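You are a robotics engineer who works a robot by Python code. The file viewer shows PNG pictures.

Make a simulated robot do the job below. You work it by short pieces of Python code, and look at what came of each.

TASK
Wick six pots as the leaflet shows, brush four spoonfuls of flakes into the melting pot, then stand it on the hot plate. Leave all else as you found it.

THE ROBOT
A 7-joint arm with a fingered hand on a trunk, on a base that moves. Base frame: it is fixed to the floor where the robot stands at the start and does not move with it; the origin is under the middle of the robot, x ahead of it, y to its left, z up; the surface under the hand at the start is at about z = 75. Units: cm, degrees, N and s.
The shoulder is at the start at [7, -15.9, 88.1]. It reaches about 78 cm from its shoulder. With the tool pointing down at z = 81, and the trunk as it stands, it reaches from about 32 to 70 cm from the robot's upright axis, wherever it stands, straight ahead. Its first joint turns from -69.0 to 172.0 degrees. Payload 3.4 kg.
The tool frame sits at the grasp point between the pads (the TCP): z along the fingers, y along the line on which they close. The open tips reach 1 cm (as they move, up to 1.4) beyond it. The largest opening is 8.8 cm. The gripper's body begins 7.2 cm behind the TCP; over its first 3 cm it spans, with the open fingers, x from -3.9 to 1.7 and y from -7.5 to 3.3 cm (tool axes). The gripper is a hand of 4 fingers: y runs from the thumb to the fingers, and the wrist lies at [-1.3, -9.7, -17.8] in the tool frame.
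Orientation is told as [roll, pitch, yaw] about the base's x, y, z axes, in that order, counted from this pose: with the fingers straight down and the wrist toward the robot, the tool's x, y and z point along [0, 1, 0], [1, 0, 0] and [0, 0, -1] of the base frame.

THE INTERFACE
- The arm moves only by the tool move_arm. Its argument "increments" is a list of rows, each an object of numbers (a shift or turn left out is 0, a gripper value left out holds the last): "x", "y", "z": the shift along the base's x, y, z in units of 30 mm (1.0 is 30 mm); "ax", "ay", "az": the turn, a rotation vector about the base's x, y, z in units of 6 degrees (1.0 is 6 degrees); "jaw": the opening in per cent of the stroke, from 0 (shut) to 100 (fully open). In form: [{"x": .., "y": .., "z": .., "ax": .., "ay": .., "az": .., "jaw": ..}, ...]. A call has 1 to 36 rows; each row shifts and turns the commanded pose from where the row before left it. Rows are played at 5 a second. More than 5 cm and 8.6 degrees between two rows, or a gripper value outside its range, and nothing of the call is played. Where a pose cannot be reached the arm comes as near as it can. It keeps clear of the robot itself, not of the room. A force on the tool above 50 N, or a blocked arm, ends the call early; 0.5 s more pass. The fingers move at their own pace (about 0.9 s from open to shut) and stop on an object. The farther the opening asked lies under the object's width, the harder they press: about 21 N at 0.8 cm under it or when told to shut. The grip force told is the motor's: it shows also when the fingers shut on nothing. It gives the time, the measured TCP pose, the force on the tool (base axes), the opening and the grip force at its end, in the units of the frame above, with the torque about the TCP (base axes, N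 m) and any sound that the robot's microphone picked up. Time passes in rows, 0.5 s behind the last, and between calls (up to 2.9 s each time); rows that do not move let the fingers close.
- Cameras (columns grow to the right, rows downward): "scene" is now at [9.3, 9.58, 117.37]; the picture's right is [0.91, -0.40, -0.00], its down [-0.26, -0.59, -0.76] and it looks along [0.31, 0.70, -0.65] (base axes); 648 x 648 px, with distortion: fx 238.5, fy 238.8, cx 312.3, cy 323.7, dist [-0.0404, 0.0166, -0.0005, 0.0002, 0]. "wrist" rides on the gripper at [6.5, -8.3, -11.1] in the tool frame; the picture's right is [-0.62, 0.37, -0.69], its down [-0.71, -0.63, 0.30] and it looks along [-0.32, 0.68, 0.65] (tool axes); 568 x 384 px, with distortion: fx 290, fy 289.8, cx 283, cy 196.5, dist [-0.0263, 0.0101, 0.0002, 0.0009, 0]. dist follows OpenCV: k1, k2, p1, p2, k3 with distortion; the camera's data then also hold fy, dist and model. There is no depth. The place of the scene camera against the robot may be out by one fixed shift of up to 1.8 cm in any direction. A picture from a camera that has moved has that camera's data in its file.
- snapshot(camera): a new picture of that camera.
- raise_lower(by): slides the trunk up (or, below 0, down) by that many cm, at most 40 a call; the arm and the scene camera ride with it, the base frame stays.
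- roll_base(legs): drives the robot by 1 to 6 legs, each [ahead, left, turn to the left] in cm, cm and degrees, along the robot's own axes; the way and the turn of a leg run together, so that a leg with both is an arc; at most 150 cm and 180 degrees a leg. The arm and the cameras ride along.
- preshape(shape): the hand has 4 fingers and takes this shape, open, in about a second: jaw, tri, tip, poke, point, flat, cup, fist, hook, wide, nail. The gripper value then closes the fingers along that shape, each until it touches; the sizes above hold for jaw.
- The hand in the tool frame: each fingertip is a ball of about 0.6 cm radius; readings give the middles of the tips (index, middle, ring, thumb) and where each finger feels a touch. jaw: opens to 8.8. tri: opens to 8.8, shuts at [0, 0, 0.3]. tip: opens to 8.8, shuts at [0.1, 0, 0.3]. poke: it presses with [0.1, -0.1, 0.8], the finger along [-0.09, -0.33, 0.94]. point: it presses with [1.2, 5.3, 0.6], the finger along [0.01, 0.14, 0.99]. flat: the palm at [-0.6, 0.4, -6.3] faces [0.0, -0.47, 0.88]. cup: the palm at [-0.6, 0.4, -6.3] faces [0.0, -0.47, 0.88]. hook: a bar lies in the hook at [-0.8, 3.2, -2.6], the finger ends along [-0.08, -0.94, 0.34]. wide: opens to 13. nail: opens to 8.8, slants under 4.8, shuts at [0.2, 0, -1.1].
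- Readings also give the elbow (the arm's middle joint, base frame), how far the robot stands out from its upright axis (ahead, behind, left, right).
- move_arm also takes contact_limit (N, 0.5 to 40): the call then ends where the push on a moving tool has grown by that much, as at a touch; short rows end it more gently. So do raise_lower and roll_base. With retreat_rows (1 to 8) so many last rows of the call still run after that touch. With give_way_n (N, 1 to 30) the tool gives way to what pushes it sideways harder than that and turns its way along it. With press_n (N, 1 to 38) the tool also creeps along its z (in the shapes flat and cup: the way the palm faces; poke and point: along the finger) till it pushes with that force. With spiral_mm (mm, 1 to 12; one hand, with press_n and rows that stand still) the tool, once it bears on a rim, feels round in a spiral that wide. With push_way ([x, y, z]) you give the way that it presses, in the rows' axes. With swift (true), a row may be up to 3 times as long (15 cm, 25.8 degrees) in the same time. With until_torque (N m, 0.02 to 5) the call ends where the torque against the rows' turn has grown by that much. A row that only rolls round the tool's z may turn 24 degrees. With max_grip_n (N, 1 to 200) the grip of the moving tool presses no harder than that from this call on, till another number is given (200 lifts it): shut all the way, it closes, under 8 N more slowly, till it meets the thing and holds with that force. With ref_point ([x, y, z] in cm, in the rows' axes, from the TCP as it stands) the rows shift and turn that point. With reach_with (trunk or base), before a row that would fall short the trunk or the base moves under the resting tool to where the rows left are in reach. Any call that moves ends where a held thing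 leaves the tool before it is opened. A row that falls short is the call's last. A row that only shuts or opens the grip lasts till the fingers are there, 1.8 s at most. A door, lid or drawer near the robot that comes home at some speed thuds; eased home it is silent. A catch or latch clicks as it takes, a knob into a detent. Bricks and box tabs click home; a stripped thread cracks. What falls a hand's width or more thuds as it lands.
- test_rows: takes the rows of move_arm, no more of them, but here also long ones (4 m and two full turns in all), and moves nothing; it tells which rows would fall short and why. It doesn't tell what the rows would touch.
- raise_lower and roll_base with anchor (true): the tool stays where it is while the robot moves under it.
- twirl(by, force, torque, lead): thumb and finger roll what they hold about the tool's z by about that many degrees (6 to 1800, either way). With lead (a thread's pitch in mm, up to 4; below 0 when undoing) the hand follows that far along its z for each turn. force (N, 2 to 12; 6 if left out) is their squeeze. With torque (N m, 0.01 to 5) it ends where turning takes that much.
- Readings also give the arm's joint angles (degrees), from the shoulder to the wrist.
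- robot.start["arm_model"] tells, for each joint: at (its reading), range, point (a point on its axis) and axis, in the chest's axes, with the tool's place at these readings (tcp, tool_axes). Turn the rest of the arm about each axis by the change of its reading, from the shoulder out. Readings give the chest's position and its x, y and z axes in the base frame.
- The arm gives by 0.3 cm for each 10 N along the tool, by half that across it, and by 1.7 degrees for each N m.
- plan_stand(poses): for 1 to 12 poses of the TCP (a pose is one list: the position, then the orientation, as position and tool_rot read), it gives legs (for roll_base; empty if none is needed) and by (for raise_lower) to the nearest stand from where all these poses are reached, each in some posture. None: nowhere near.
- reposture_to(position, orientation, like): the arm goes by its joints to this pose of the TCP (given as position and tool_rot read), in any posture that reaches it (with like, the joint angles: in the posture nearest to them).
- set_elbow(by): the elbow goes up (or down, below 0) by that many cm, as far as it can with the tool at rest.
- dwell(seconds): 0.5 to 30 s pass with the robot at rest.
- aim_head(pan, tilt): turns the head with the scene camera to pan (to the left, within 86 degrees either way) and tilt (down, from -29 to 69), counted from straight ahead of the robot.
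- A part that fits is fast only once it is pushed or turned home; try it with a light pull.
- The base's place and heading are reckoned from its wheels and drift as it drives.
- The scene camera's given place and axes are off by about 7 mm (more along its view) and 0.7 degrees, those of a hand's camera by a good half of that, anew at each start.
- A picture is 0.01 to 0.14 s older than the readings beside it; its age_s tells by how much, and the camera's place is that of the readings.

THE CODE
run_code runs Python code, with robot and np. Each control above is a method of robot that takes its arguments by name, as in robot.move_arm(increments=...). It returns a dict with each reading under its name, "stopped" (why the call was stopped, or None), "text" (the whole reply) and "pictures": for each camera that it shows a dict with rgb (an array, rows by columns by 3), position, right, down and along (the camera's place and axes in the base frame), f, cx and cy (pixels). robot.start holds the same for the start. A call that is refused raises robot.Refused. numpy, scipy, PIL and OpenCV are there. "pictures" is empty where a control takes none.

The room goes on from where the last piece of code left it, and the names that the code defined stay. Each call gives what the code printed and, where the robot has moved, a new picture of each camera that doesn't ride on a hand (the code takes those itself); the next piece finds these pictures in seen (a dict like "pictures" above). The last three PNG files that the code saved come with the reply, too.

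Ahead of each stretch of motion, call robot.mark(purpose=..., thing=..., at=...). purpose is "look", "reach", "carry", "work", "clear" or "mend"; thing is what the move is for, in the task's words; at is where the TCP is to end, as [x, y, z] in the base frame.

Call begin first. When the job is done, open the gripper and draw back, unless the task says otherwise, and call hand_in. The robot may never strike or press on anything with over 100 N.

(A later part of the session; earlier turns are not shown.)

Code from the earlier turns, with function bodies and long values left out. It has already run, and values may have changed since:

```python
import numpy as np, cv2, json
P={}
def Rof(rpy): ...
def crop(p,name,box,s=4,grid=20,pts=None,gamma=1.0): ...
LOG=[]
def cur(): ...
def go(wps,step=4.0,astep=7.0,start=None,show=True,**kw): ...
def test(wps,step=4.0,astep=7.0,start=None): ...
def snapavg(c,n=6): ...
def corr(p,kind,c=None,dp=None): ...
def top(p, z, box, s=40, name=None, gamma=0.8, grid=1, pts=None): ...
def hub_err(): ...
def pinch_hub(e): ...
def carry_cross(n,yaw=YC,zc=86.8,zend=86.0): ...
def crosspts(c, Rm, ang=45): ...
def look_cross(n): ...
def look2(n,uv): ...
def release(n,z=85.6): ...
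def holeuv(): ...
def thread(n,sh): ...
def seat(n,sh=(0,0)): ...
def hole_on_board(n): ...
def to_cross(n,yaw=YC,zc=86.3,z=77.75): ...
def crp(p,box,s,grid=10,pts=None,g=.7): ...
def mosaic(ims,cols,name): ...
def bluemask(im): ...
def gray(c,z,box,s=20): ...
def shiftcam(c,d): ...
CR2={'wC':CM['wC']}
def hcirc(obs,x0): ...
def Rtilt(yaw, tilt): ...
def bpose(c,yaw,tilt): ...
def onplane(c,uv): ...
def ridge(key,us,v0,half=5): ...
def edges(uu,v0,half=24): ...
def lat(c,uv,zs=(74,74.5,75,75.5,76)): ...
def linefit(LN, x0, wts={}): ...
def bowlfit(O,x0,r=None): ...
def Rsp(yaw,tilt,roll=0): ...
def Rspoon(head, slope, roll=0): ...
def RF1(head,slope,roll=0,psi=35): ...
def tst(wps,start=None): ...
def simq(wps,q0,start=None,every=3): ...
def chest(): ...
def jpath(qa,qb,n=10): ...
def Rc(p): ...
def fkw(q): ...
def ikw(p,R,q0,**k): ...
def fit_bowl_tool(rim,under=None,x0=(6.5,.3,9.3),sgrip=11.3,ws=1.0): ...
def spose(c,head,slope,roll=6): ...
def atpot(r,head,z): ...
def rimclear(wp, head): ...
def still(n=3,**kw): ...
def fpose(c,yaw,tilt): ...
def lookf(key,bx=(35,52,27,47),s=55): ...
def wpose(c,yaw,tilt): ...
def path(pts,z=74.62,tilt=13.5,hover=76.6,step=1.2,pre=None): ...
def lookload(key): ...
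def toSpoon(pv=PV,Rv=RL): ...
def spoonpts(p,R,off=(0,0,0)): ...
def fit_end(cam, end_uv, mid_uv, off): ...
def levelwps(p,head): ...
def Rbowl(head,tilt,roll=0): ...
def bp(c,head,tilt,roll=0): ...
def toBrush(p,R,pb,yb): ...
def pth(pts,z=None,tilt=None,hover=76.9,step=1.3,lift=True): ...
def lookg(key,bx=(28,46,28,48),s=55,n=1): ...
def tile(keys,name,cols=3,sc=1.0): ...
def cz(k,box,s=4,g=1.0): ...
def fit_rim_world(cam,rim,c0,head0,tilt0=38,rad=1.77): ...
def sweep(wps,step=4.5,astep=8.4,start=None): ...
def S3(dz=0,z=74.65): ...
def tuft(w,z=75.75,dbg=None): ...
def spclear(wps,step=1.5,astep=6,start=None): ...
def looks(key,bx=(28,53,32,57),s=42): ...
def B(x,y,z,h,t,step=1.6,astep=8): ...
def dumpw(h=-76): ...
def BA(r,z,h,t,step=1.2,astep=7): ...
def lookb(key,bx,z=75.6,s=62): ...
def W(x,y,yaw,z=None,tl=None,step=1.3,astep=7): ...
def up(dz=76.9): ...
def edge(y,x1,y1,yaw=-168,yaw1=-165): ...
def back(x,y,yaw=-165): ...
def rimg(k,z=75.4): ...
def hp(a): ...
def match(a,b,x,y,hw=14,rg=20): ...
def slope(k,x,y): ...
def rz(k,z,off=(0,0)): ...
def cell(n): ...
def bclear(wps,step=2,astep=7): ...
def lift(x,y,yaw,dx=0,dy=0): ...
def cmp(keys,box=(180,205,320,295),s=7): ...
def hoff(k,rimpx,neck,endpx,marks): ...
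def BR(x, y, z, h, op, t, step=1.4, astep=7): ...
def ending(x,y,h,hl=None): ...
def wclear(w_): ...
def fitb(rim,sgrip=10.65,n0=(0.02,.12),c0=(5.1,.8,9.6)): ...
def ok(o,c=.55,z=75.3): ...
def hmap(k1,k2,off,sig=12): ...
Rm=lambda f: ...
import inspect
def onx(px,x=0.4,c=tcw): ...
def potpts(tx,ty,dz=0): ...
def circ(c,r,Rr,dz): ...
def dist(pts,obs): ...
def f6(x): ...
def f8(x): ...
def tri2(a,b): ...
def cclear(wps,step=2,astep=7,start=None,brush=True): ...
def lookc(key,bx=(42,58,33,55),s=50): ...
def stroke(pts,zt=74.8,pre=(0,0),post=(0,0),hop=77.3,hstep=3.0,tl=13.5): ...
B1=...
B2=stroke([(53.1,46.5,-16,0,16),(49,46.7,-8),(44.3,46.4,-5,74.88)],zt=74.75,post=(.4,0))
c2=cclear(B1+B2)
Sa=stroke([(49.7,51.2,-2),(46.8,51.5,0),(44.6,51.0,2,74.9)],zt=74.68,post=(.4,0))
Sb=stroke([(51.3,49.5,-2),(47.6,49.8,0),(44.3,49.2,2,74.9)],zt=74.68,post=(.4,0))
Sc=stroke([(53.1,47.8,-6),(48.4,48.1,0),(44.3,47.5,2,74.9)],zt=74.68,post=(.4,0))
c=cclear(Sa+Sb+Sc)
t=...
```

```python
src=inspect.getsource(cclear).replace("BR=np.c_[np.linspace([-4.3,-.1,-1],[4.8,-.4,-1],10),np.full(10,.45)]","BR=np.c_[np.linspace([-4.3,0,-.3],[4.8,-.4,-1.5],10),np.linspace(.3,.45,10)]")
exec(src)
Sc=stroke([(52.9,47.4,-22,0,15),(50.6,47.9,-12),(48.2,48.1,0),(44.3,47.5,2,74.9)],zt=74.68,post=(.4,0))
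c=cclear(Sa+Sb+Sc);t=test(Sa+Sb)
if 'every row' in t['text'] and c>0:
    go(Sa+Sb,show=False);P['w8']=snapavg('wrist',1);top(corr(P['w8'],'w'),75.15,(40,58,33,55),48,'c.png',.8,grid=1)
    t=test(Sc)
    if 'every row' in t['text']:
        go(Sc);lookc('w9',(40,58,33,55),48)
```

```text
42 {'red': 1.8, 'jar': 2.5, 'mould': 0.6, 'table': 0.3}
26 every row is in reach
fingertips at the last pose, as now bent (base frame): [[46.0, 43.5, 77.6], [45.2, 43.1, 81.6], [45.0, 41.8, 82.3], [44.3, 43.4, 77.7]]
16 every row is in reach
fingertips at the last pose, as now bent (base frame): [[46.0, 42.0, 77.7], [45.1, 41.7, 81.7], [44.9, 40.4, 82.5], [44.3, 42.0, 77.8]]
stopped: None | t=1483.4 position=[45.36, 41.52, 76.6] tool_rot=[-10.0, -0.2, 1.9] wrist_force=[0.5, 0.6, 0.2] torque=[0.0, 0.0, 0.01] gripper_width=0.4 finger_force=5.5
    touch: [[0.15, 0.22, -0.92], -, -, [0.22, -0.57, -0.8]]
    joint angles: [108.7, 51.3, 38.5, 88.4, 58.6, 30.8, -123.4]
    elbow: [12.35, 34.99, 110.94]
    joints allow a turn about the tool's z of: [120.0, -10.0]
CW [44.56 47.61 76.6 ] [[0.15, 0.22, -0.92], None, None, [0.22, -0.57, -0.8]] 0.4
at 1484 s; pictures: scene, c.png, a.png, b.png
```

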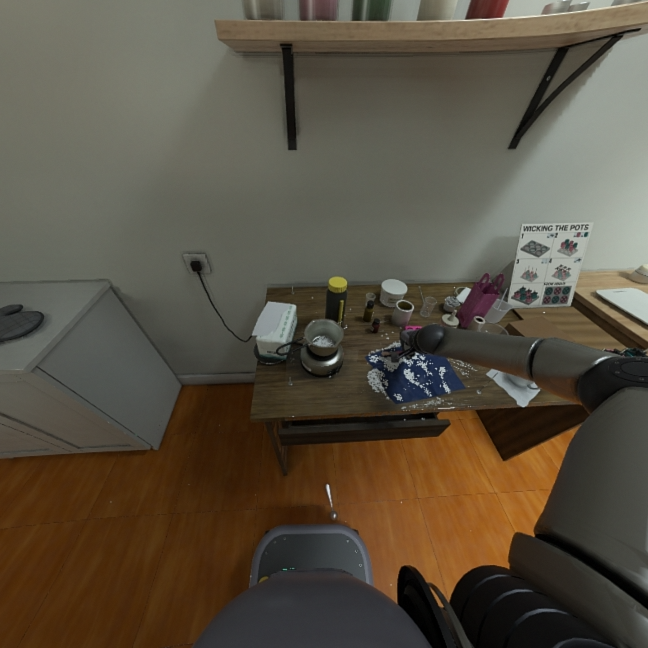

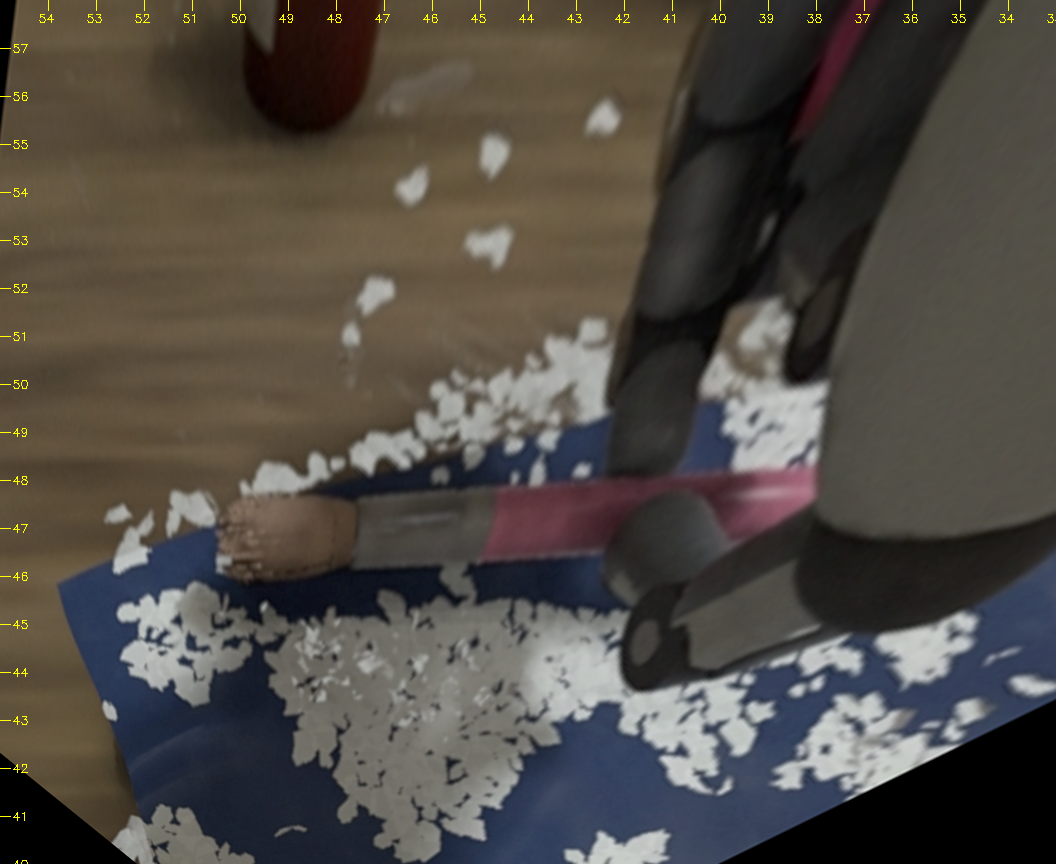

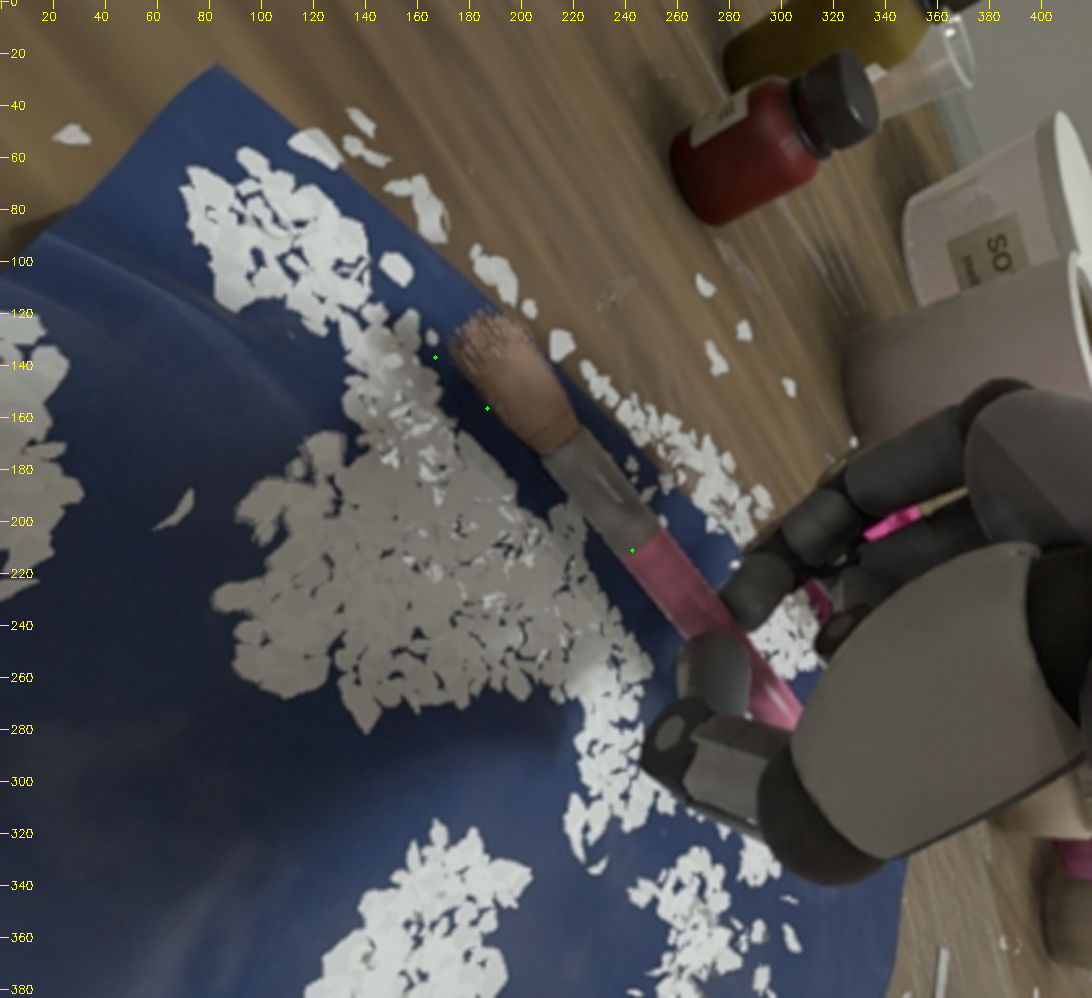

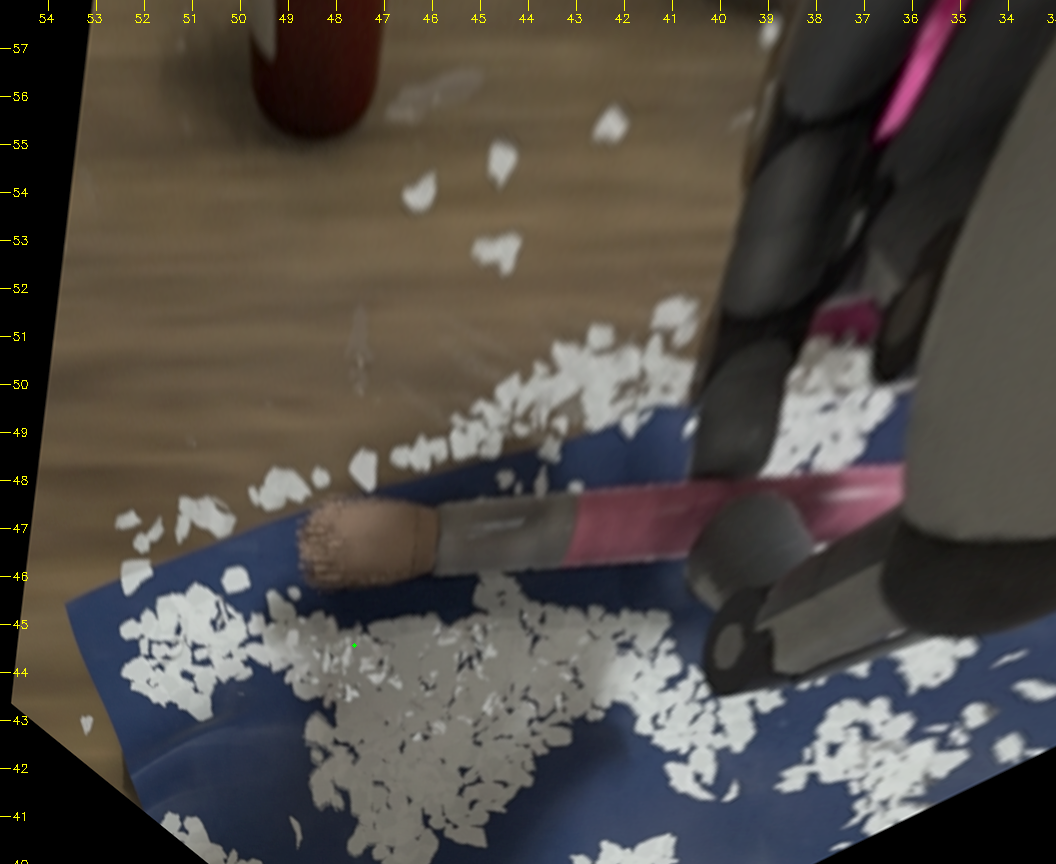

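```python
Sg=stroke([(51.9,40.0,-68,0,19),(51.2,41.6,-52,0,20),(49.3,43.0,-38,0,17),(47,43.6,-25,75.0)],zt=74.62,post=(.4,0))
Sf=stroke([(52.7,43.1,-34,0,22),(49.2,44.4,-22,0,17),(46.6,44.4,-15,75.0)],zt=74.62,post=(.4,0))
Se=stroke([(53.9,45.0,-30,0,22),(51,46.0,-18,0,17),(48.4,46.1,-8),(46.3,45.9,-5,75.0)],zt=74.66,post=(.4,0))
for s_ in (Sg,Sg+Sf,Sg+Sf+Se): c=cclear(s_)
t=test(Sg+Sf)
```

```text
22 {'mould': 0.7, 'table': 0.6}
33 {'jar': 2.7, 'mould': -0.7, 'table': 0.6}
47 {'jar': 1.4, 'mould': -0.7, 'table': 0.3}
33 every row is in reach
fingertips at the last pose, as now bent (base frame): [[46.6, 38.6, 77.8], [45.7, 38.6, 81.8], [45.1, 37.4, 82.5], [45.0, 39.1, 77.9]]
at 1487 s; pictures: scene
```

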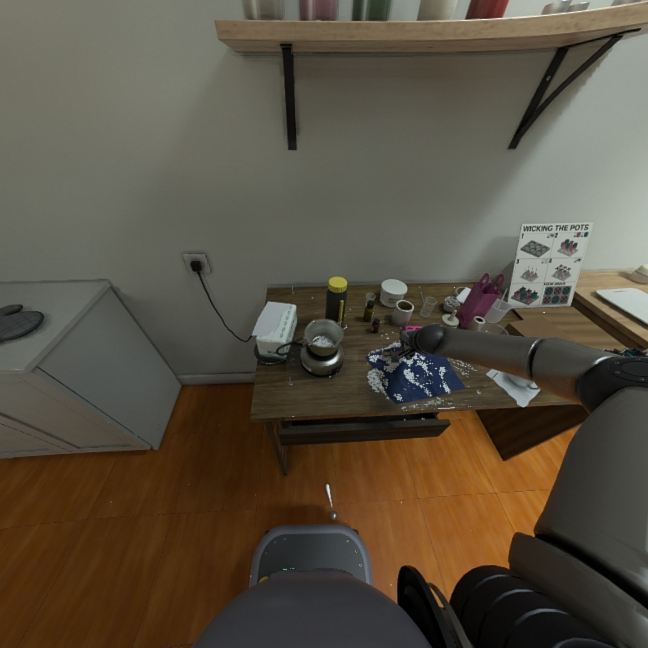

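```python
def endof(w): return (np.array(w[-1]['p']),w[-1]['R'])
Sf=stroke([(52.2,42.7,-42,0,24),(49.2,44.3,-24,0,18),(46.6,44.4,-15,75.0)],zt=74.62,post=(.4,0))
Se=stroke([(53.8,44.9,-30,0,24),(51,46.0,-20,0,18),(48.4,46.1,-8),(46.3,45.9,-5,75.0)],zt=74.66,post=(.4,0))
cs_=[cclear(Sg),cclear(Sf,start=endof(Sg)),cclear(Se,start=endof(Sf))]
t=test(Sg+Sf)
if 'every row' in t['text'] and min(cs_)>0:
    go(Sg+Sf,show=False);P['w10']=snapavg('wrist',1);top(corr(P['w10'],'w'),75.15,(40,58,33,55),48,'c.png',.8,grid=1)
    t=test(Se)
    if 'every row' in t['text']:
        go(Se);lookc('w11',(40,58,33,55),48)
```

```text
22 {'mould': 0.7, 'table': 0.6}
13 {'mould': 0.1, 'table': 0.6}
14 {'jar': 1.5, 'mould': 0.5, 'table': 0.3}
35 every row is in reach
fingertips at the last pose, as now bent (base frame): [[46.6, 38.6, 77.8], [45.7, 38.6, 81.8], [45.2, 37.4, 82.5], [45.0, 39.1, 77.9]]
14 every row is in reach
fingertips at the last pose, as now bent (base frame): [[47.1, 40.1, 77.8], [46.3, 39.9, 81.8], [46.0, 38.6, 82.5], [45.6, 40.2, 77.9]]
stopped: stopped in row 14: the held thing left the tool; the commanded pose is now the measured one | t=1502.7 position=[46.16, 39.93, 75.76] tool_rot=[-13.1, -0.1, -5.1] wrist_force=[0.5, 0.5, 0.8] torque=[0.01, 0.0, -0.04] gripper_width=0.0 finger_force=5.0
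    joint angles: [107.1, 46.7, 36.4, 83.9, 57.1, 34.1, -115.5]
    elbow: [14.07, 36.76, 110.8]
    joints allow a turn about the tool's z of: [110.0, -10.0]
    stopped in row 14: the held thing left the tool; the commanded pose is now the measured one
CW [46.27 45.99 75.32] None 0.0
at 1503 s; pictures: scene, c.png, a.png, b.png
```

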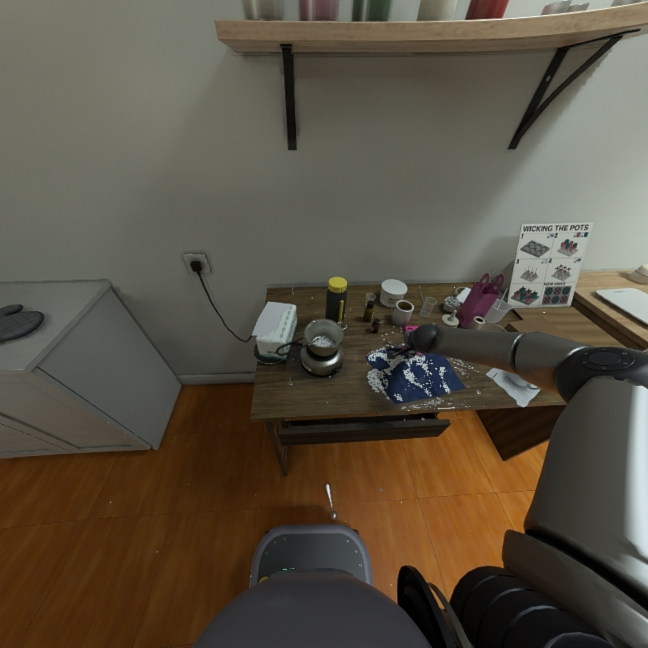

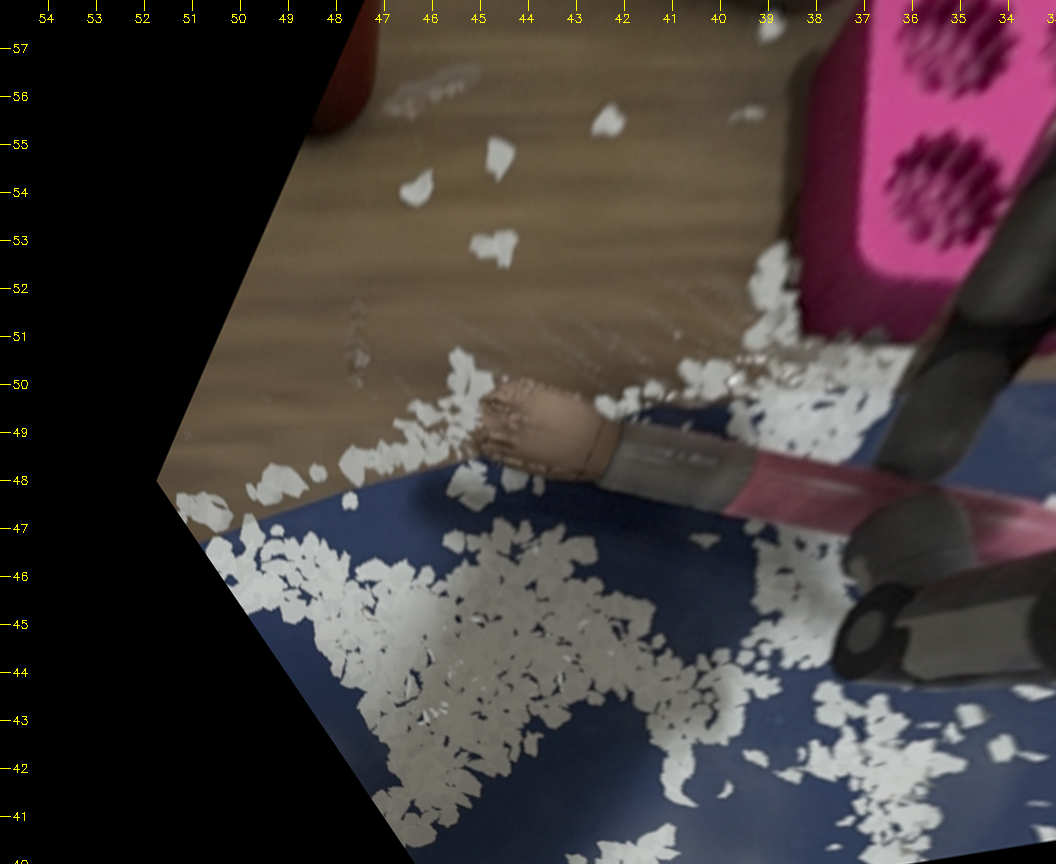

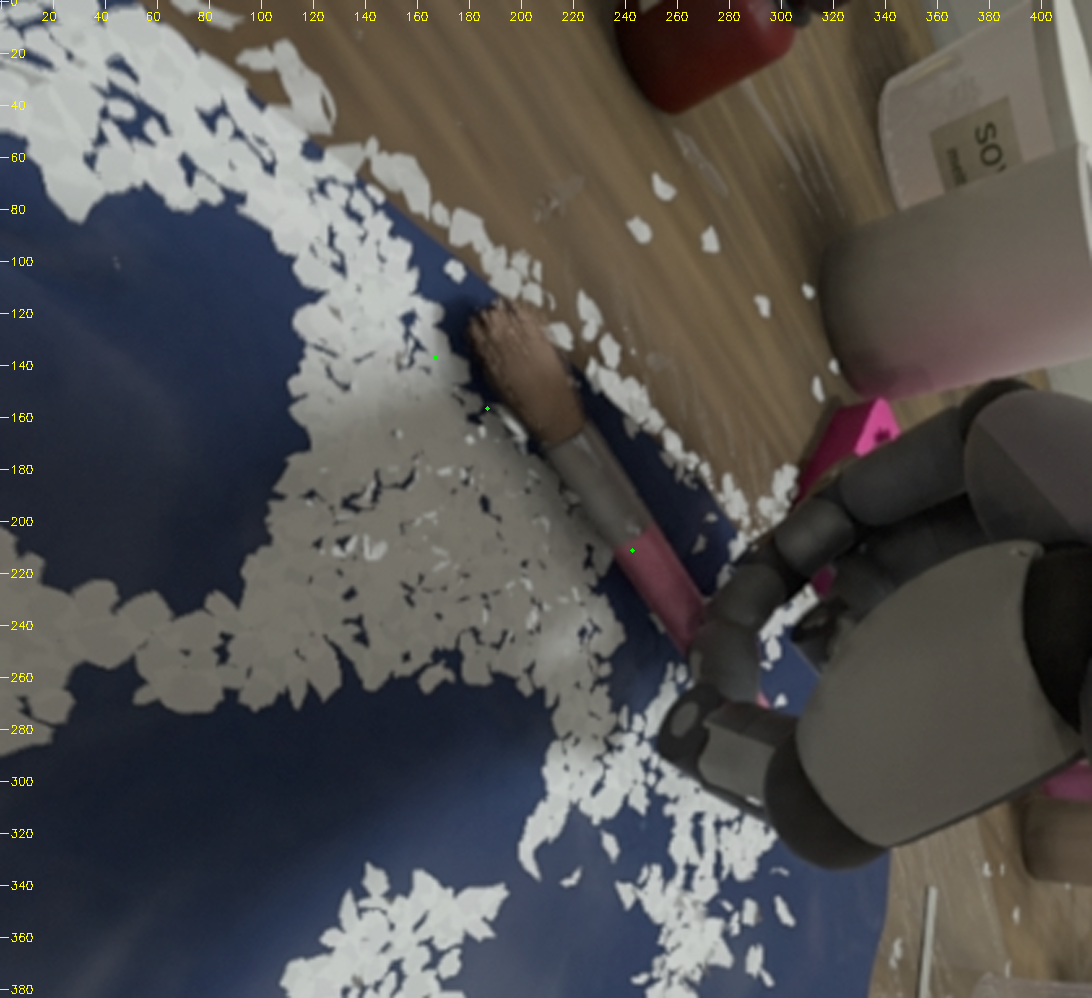

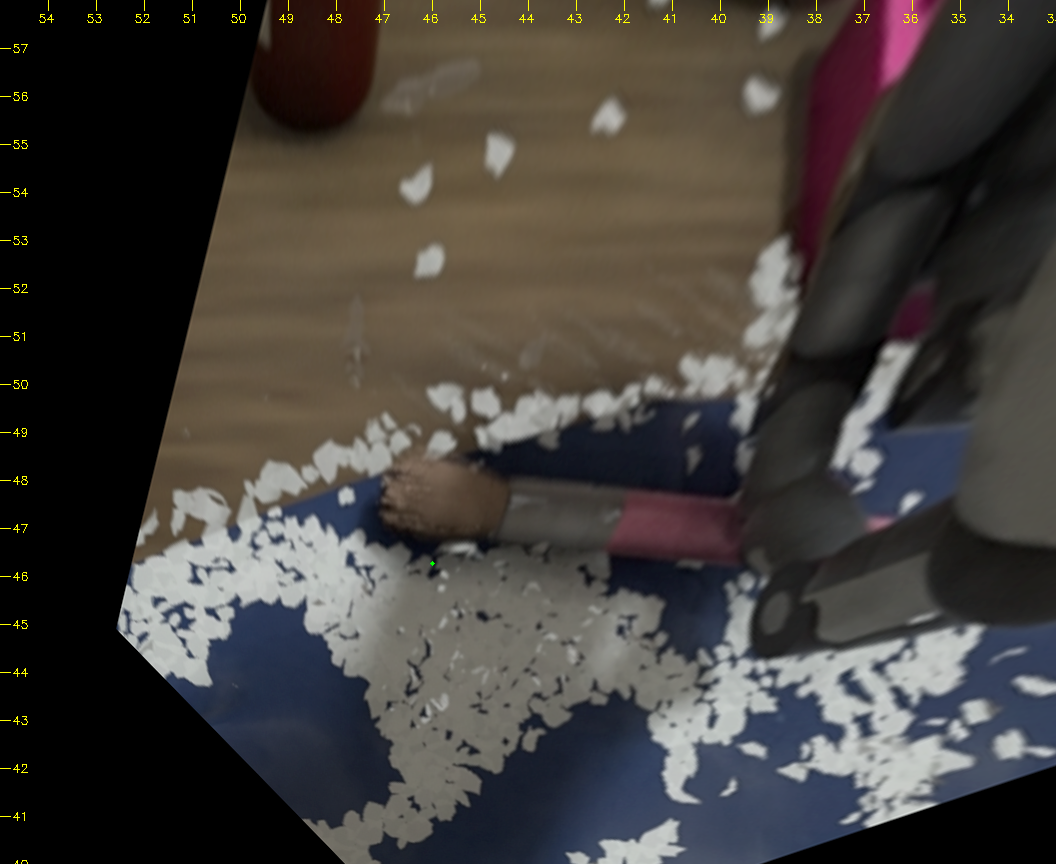

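```python
top(CR2['w11'],75.6,(40,52,36,50),65,'c.png',.7,grid=1)
robot.mark(purpose='mend',thing='brush (slipped from the fingers)',at=[46.1,39.9,74.8])
p,R=cur()
go([dict(p=[p[0],p[1],76.4],R=Rtilt(-5,6),jaw=17),dict(p=[p[0],p[1],76.6],R=Rtilt(-5,0),jaw=17)])
lookb('w12',(39,53,34,50),75.6,62)
```

```text
stopped: None | t=1504.5 position=[46.29, 39.83, 76.53] tool_rot=[-0.1, 0.0, -4.9] wrist_force=[1.0, -1.0, -0.5] torque=[0.0, 0.04, 0.01] gripper_width=1.44 finger_force=0.0
    joint angles: [108.2, 51.4, 36.5, 81.3, 75.9, 23.4, -130.0]
    elbow: [12.64, 35.31, 110.73]
    joints allow a turn about the tool's z of: [110.0, 0.0]
[47.67 39.88 77.58] [44.96 40.21 77.64]
at 1505 s; pictures: scene, c.png, a.png, b.png
```

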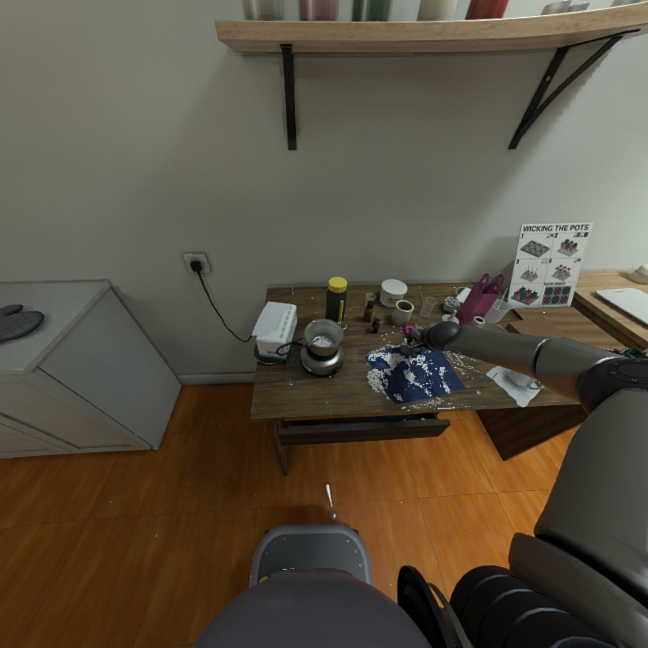

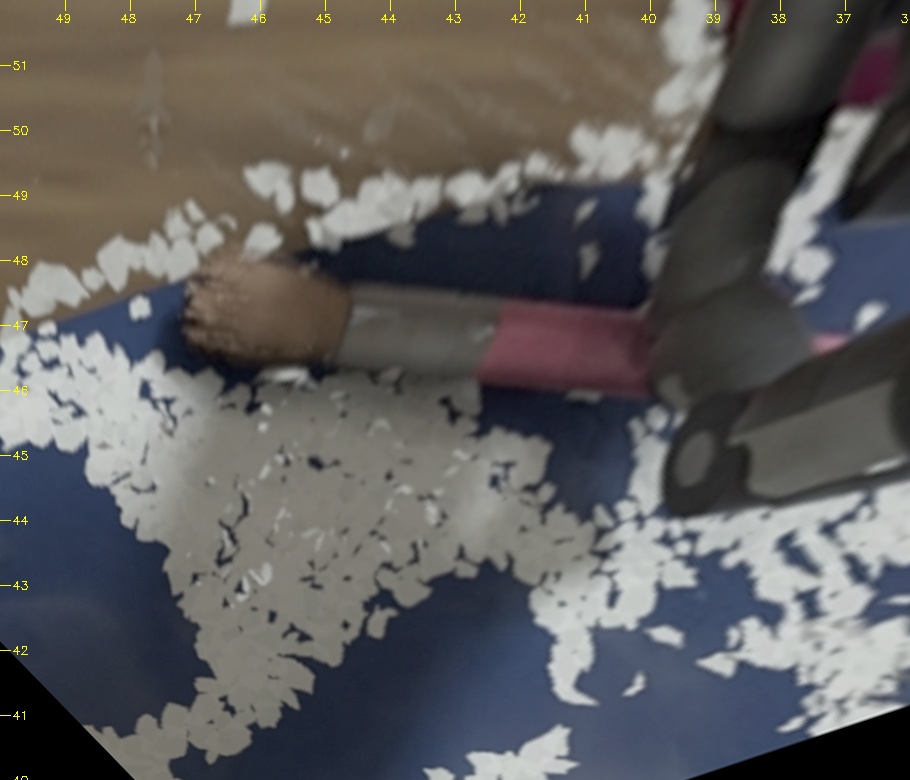

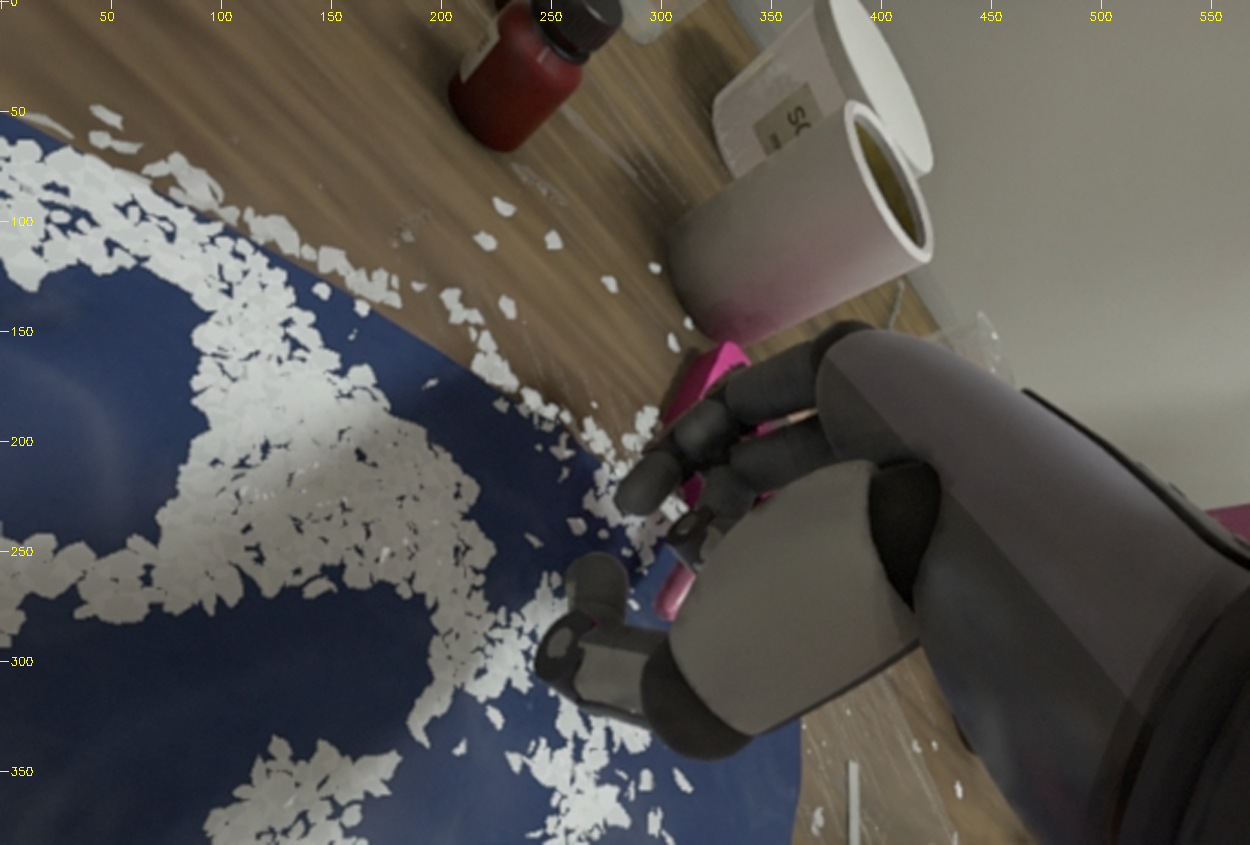

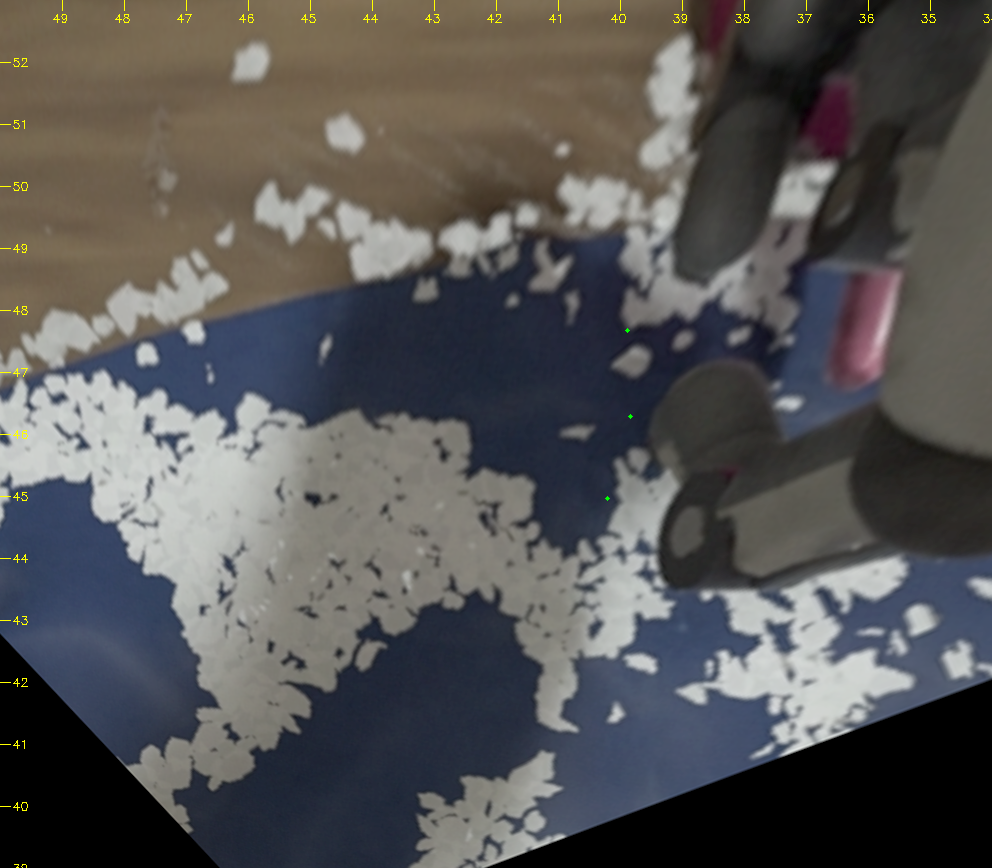

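```python
ps=snapavg('scene',4);P['w12s']=ps
crop(ps,'a.png',(350,290,480,410),9,10,None,.7)
pw=snapavg('wrist',2);P['w12b']=pw
crop(pw,'b.png',(260,120,420,320),6,10,None,.6)
print(LOG[-2]['text']);print(LOG[-1]['text'])
```

```text
t: 1502.7
position: [46.16, 39.93, 75.76]
tool_rot: [-13.1, -0.1, -5.1]
wrist_force: [0.5, 0.5, 0.8]
torque: [0.01, 0.0, -0.04]
gripper_width: 0.0
finger_force: 5.0
shape: nail
fingertips: [[0.29, 0.42, -0.97], [-0.63, -0.2, -4.01], [-2.11, -0.6, -4.66], [0.13, -0.59, -1.08]]
joint angles: [107.1, 46.7, 36.4, 83.9, 57.1, 34.1, -115.5]
elbow: [14.07, 36.76, 110.8]
joints allow a turn about the tool's z of: [110.0, -10.0]
trunk travel left (down, up): [-69.2, 14.8]
robot x, y, heading: [-12.56, 71.94, -1.0]
stands out: [63.5, 25.0, 25.9, 42.6]
chest position: [-12.36, 72.01, 106.88]
chest axes: [[0.9998, -0.0175, -0.0007], [0.0175, 0.9998, 0.0012], [0.0007, -0.0012, 1.0]]
head pan, tilt: [0.0, 45.1]
stopped in row 14: the held thing left the tool; the commanded pose is now the measured one
t: 1504.5
position: [46.29, 39.83, 76.53]
tool_rot: [-0.1, 0.0, -4.9]
wrist_force: [1.0, -1.0, -0.5]
torque: [0.0, 0.04, 0.01]
gripper_width: 1.44
finger_force: 0.0
shape: nail
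fingertips: [[0.17, 1.37, -1.05], [-0.75, -0.39, -3.98], [-2.13, -0.63, -4.65], [0.26, -1.36, -1.11]]
joint angles: [108.2, 51.4, 36.5, 81.3, 75.9, 23.4, -130.0]
elbow: [12.64, 35.31, 110.73]
joints allow a turn about the tool's z of: [110.0, 0.0]
trunk travel left (down, up): [-69.2, 14.8]
robot x, y, heading: [-12.56, 71.94, -1.0]
stands out: [64.3, 25.0, 25.9, 44.2]
chest position: [-12.36, 71.96, 106.87]
chest axes: [[0.9998, -0.0174, -0.0007], [0.0174, 0.9998, 0.0017], [0.0007, -0.0017, 1.0]]
head pan, tilt: [0.0, 45.1]
at 1510 s; pictures: a.png, b.png
```

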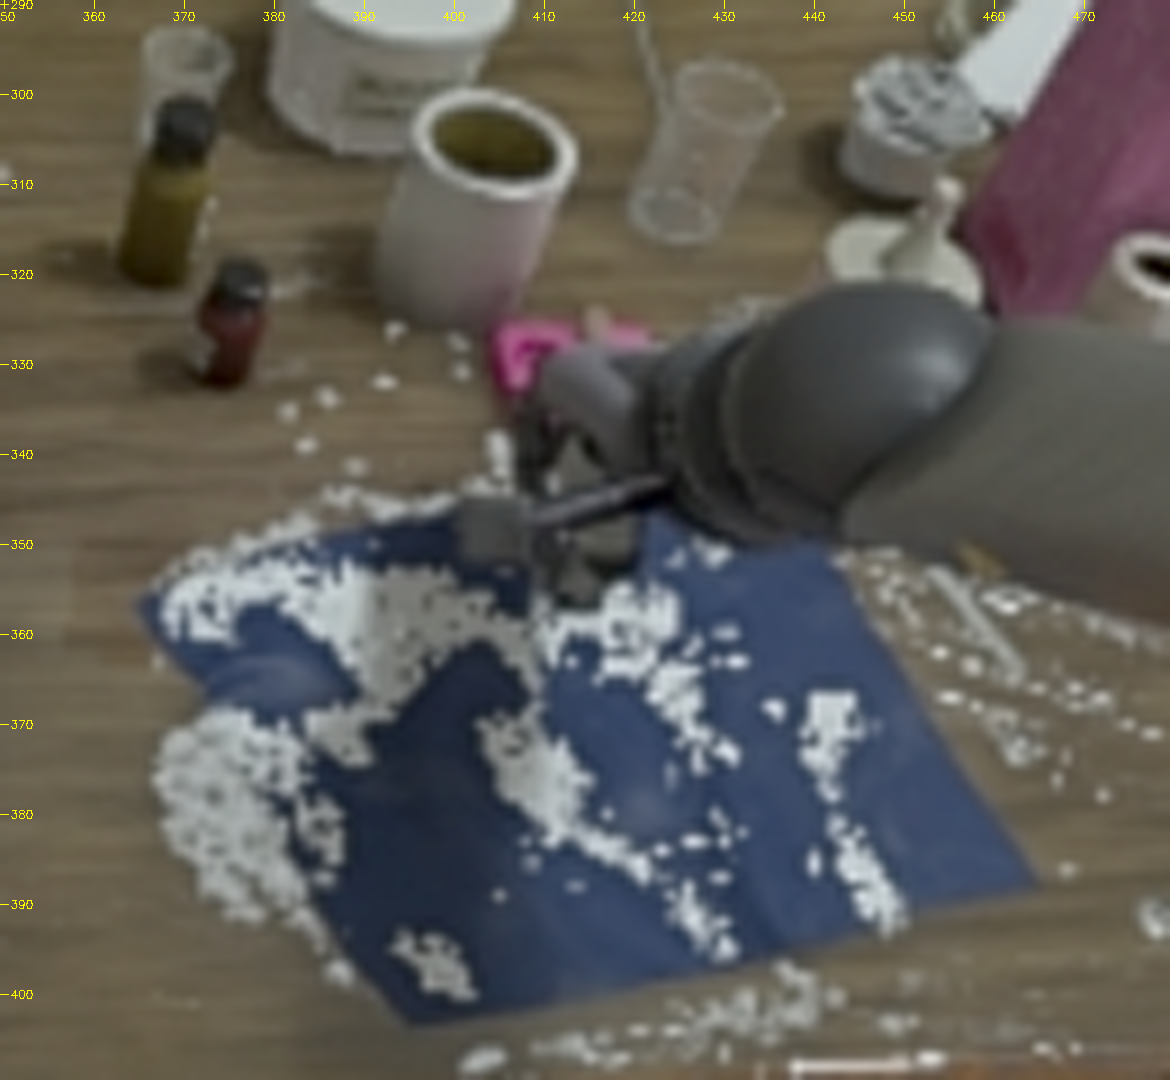

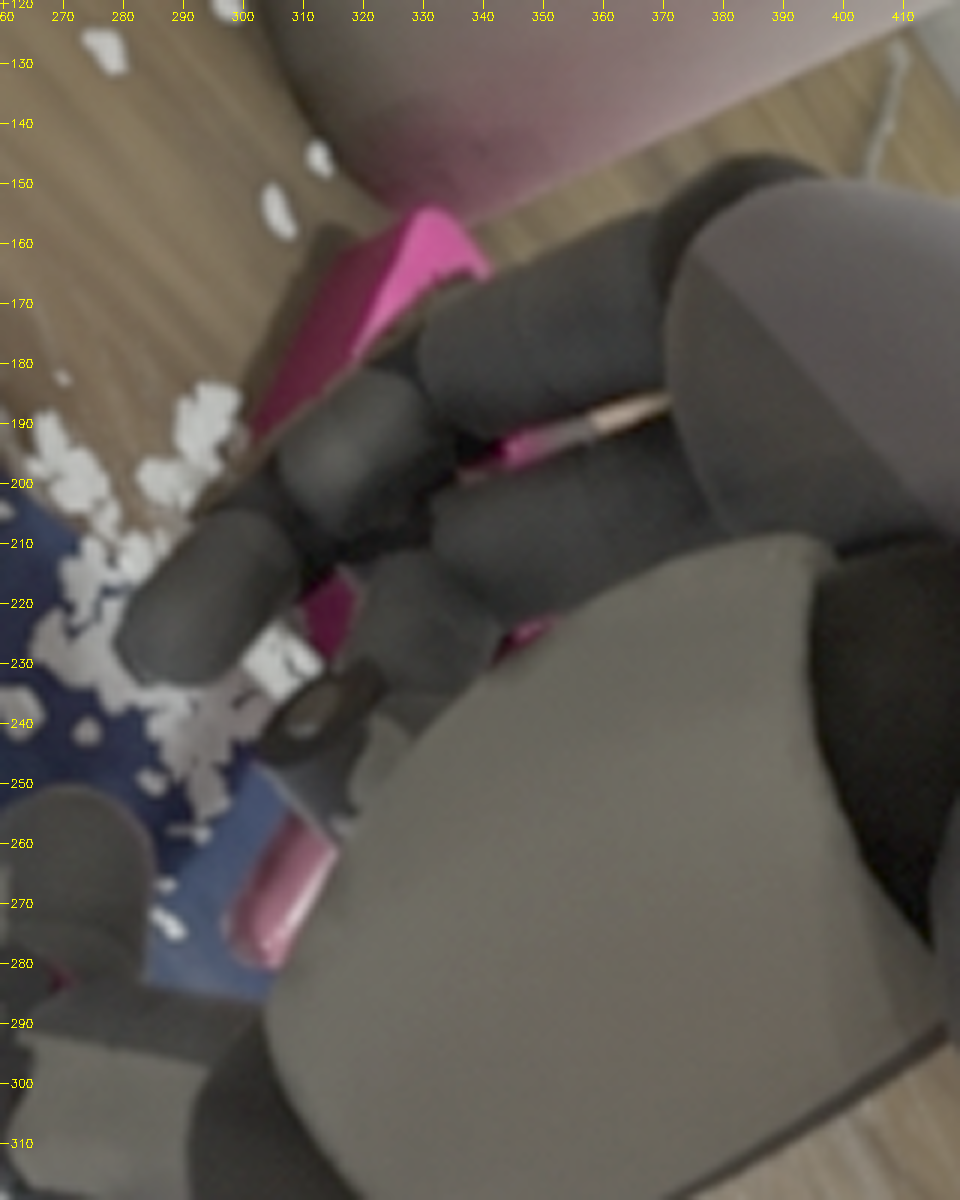

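```python
robot.mark(purpose='mend',thing='brush (lying on the mould)',at=[48.5,36,77])
wps=[dict(p=[46.0,40.2,79.0],R=Rof([0,0,-8]),step=2.5),dict(p=[45.5,38.5,81.5],R=Rof([0,0,-45])),dict(p=[46.5,36.5,81.0],R=Rof([0,0,-88]))]
c=cclear(wps,brush=False);t=test(wps,4,8)
if 'every row' in t['text']:
    go(wps,4,8)
lookb('w13',(42,60,28,44),77.0,55)
ps=snapavg('scene',3);P['w13s']=ps;crop(ps,'c.png',(350,290,480,410),9,10,None,.7)
```

```text
15 {}
13 every row is in reach
fingertips at the last pose, as now bent (base frame): [[46.7, 35.0, 82.0], [45.6, 36.7, 85.0], [44.3, 36.9, 85.6], [46.6, 37.8, 82.1]]
stopped: None | t=1512.9 position=[46.4, 36.47, 80.96] tool_rot=[-0.1, 0.4, -88.0] wrist_force=[-0.1, 0.2, 0.2] torque=[0.0, 0.01, -0.01] gripper_width=1.42 finger_force=0.0
    joint angles: [103.2, 33.4, 43.5, 60.9, 84.5, 75.7, -64.4]
    elbow: [18.33, 41.7, 110.75]
    joints allow a turn about the tool's z of: [30.0, -80.0]
[46.62 35.1  82.  ] [46.61 37.83 82.08]
at 1516 s; pictures: scene, a.png, b.png, c.png
```

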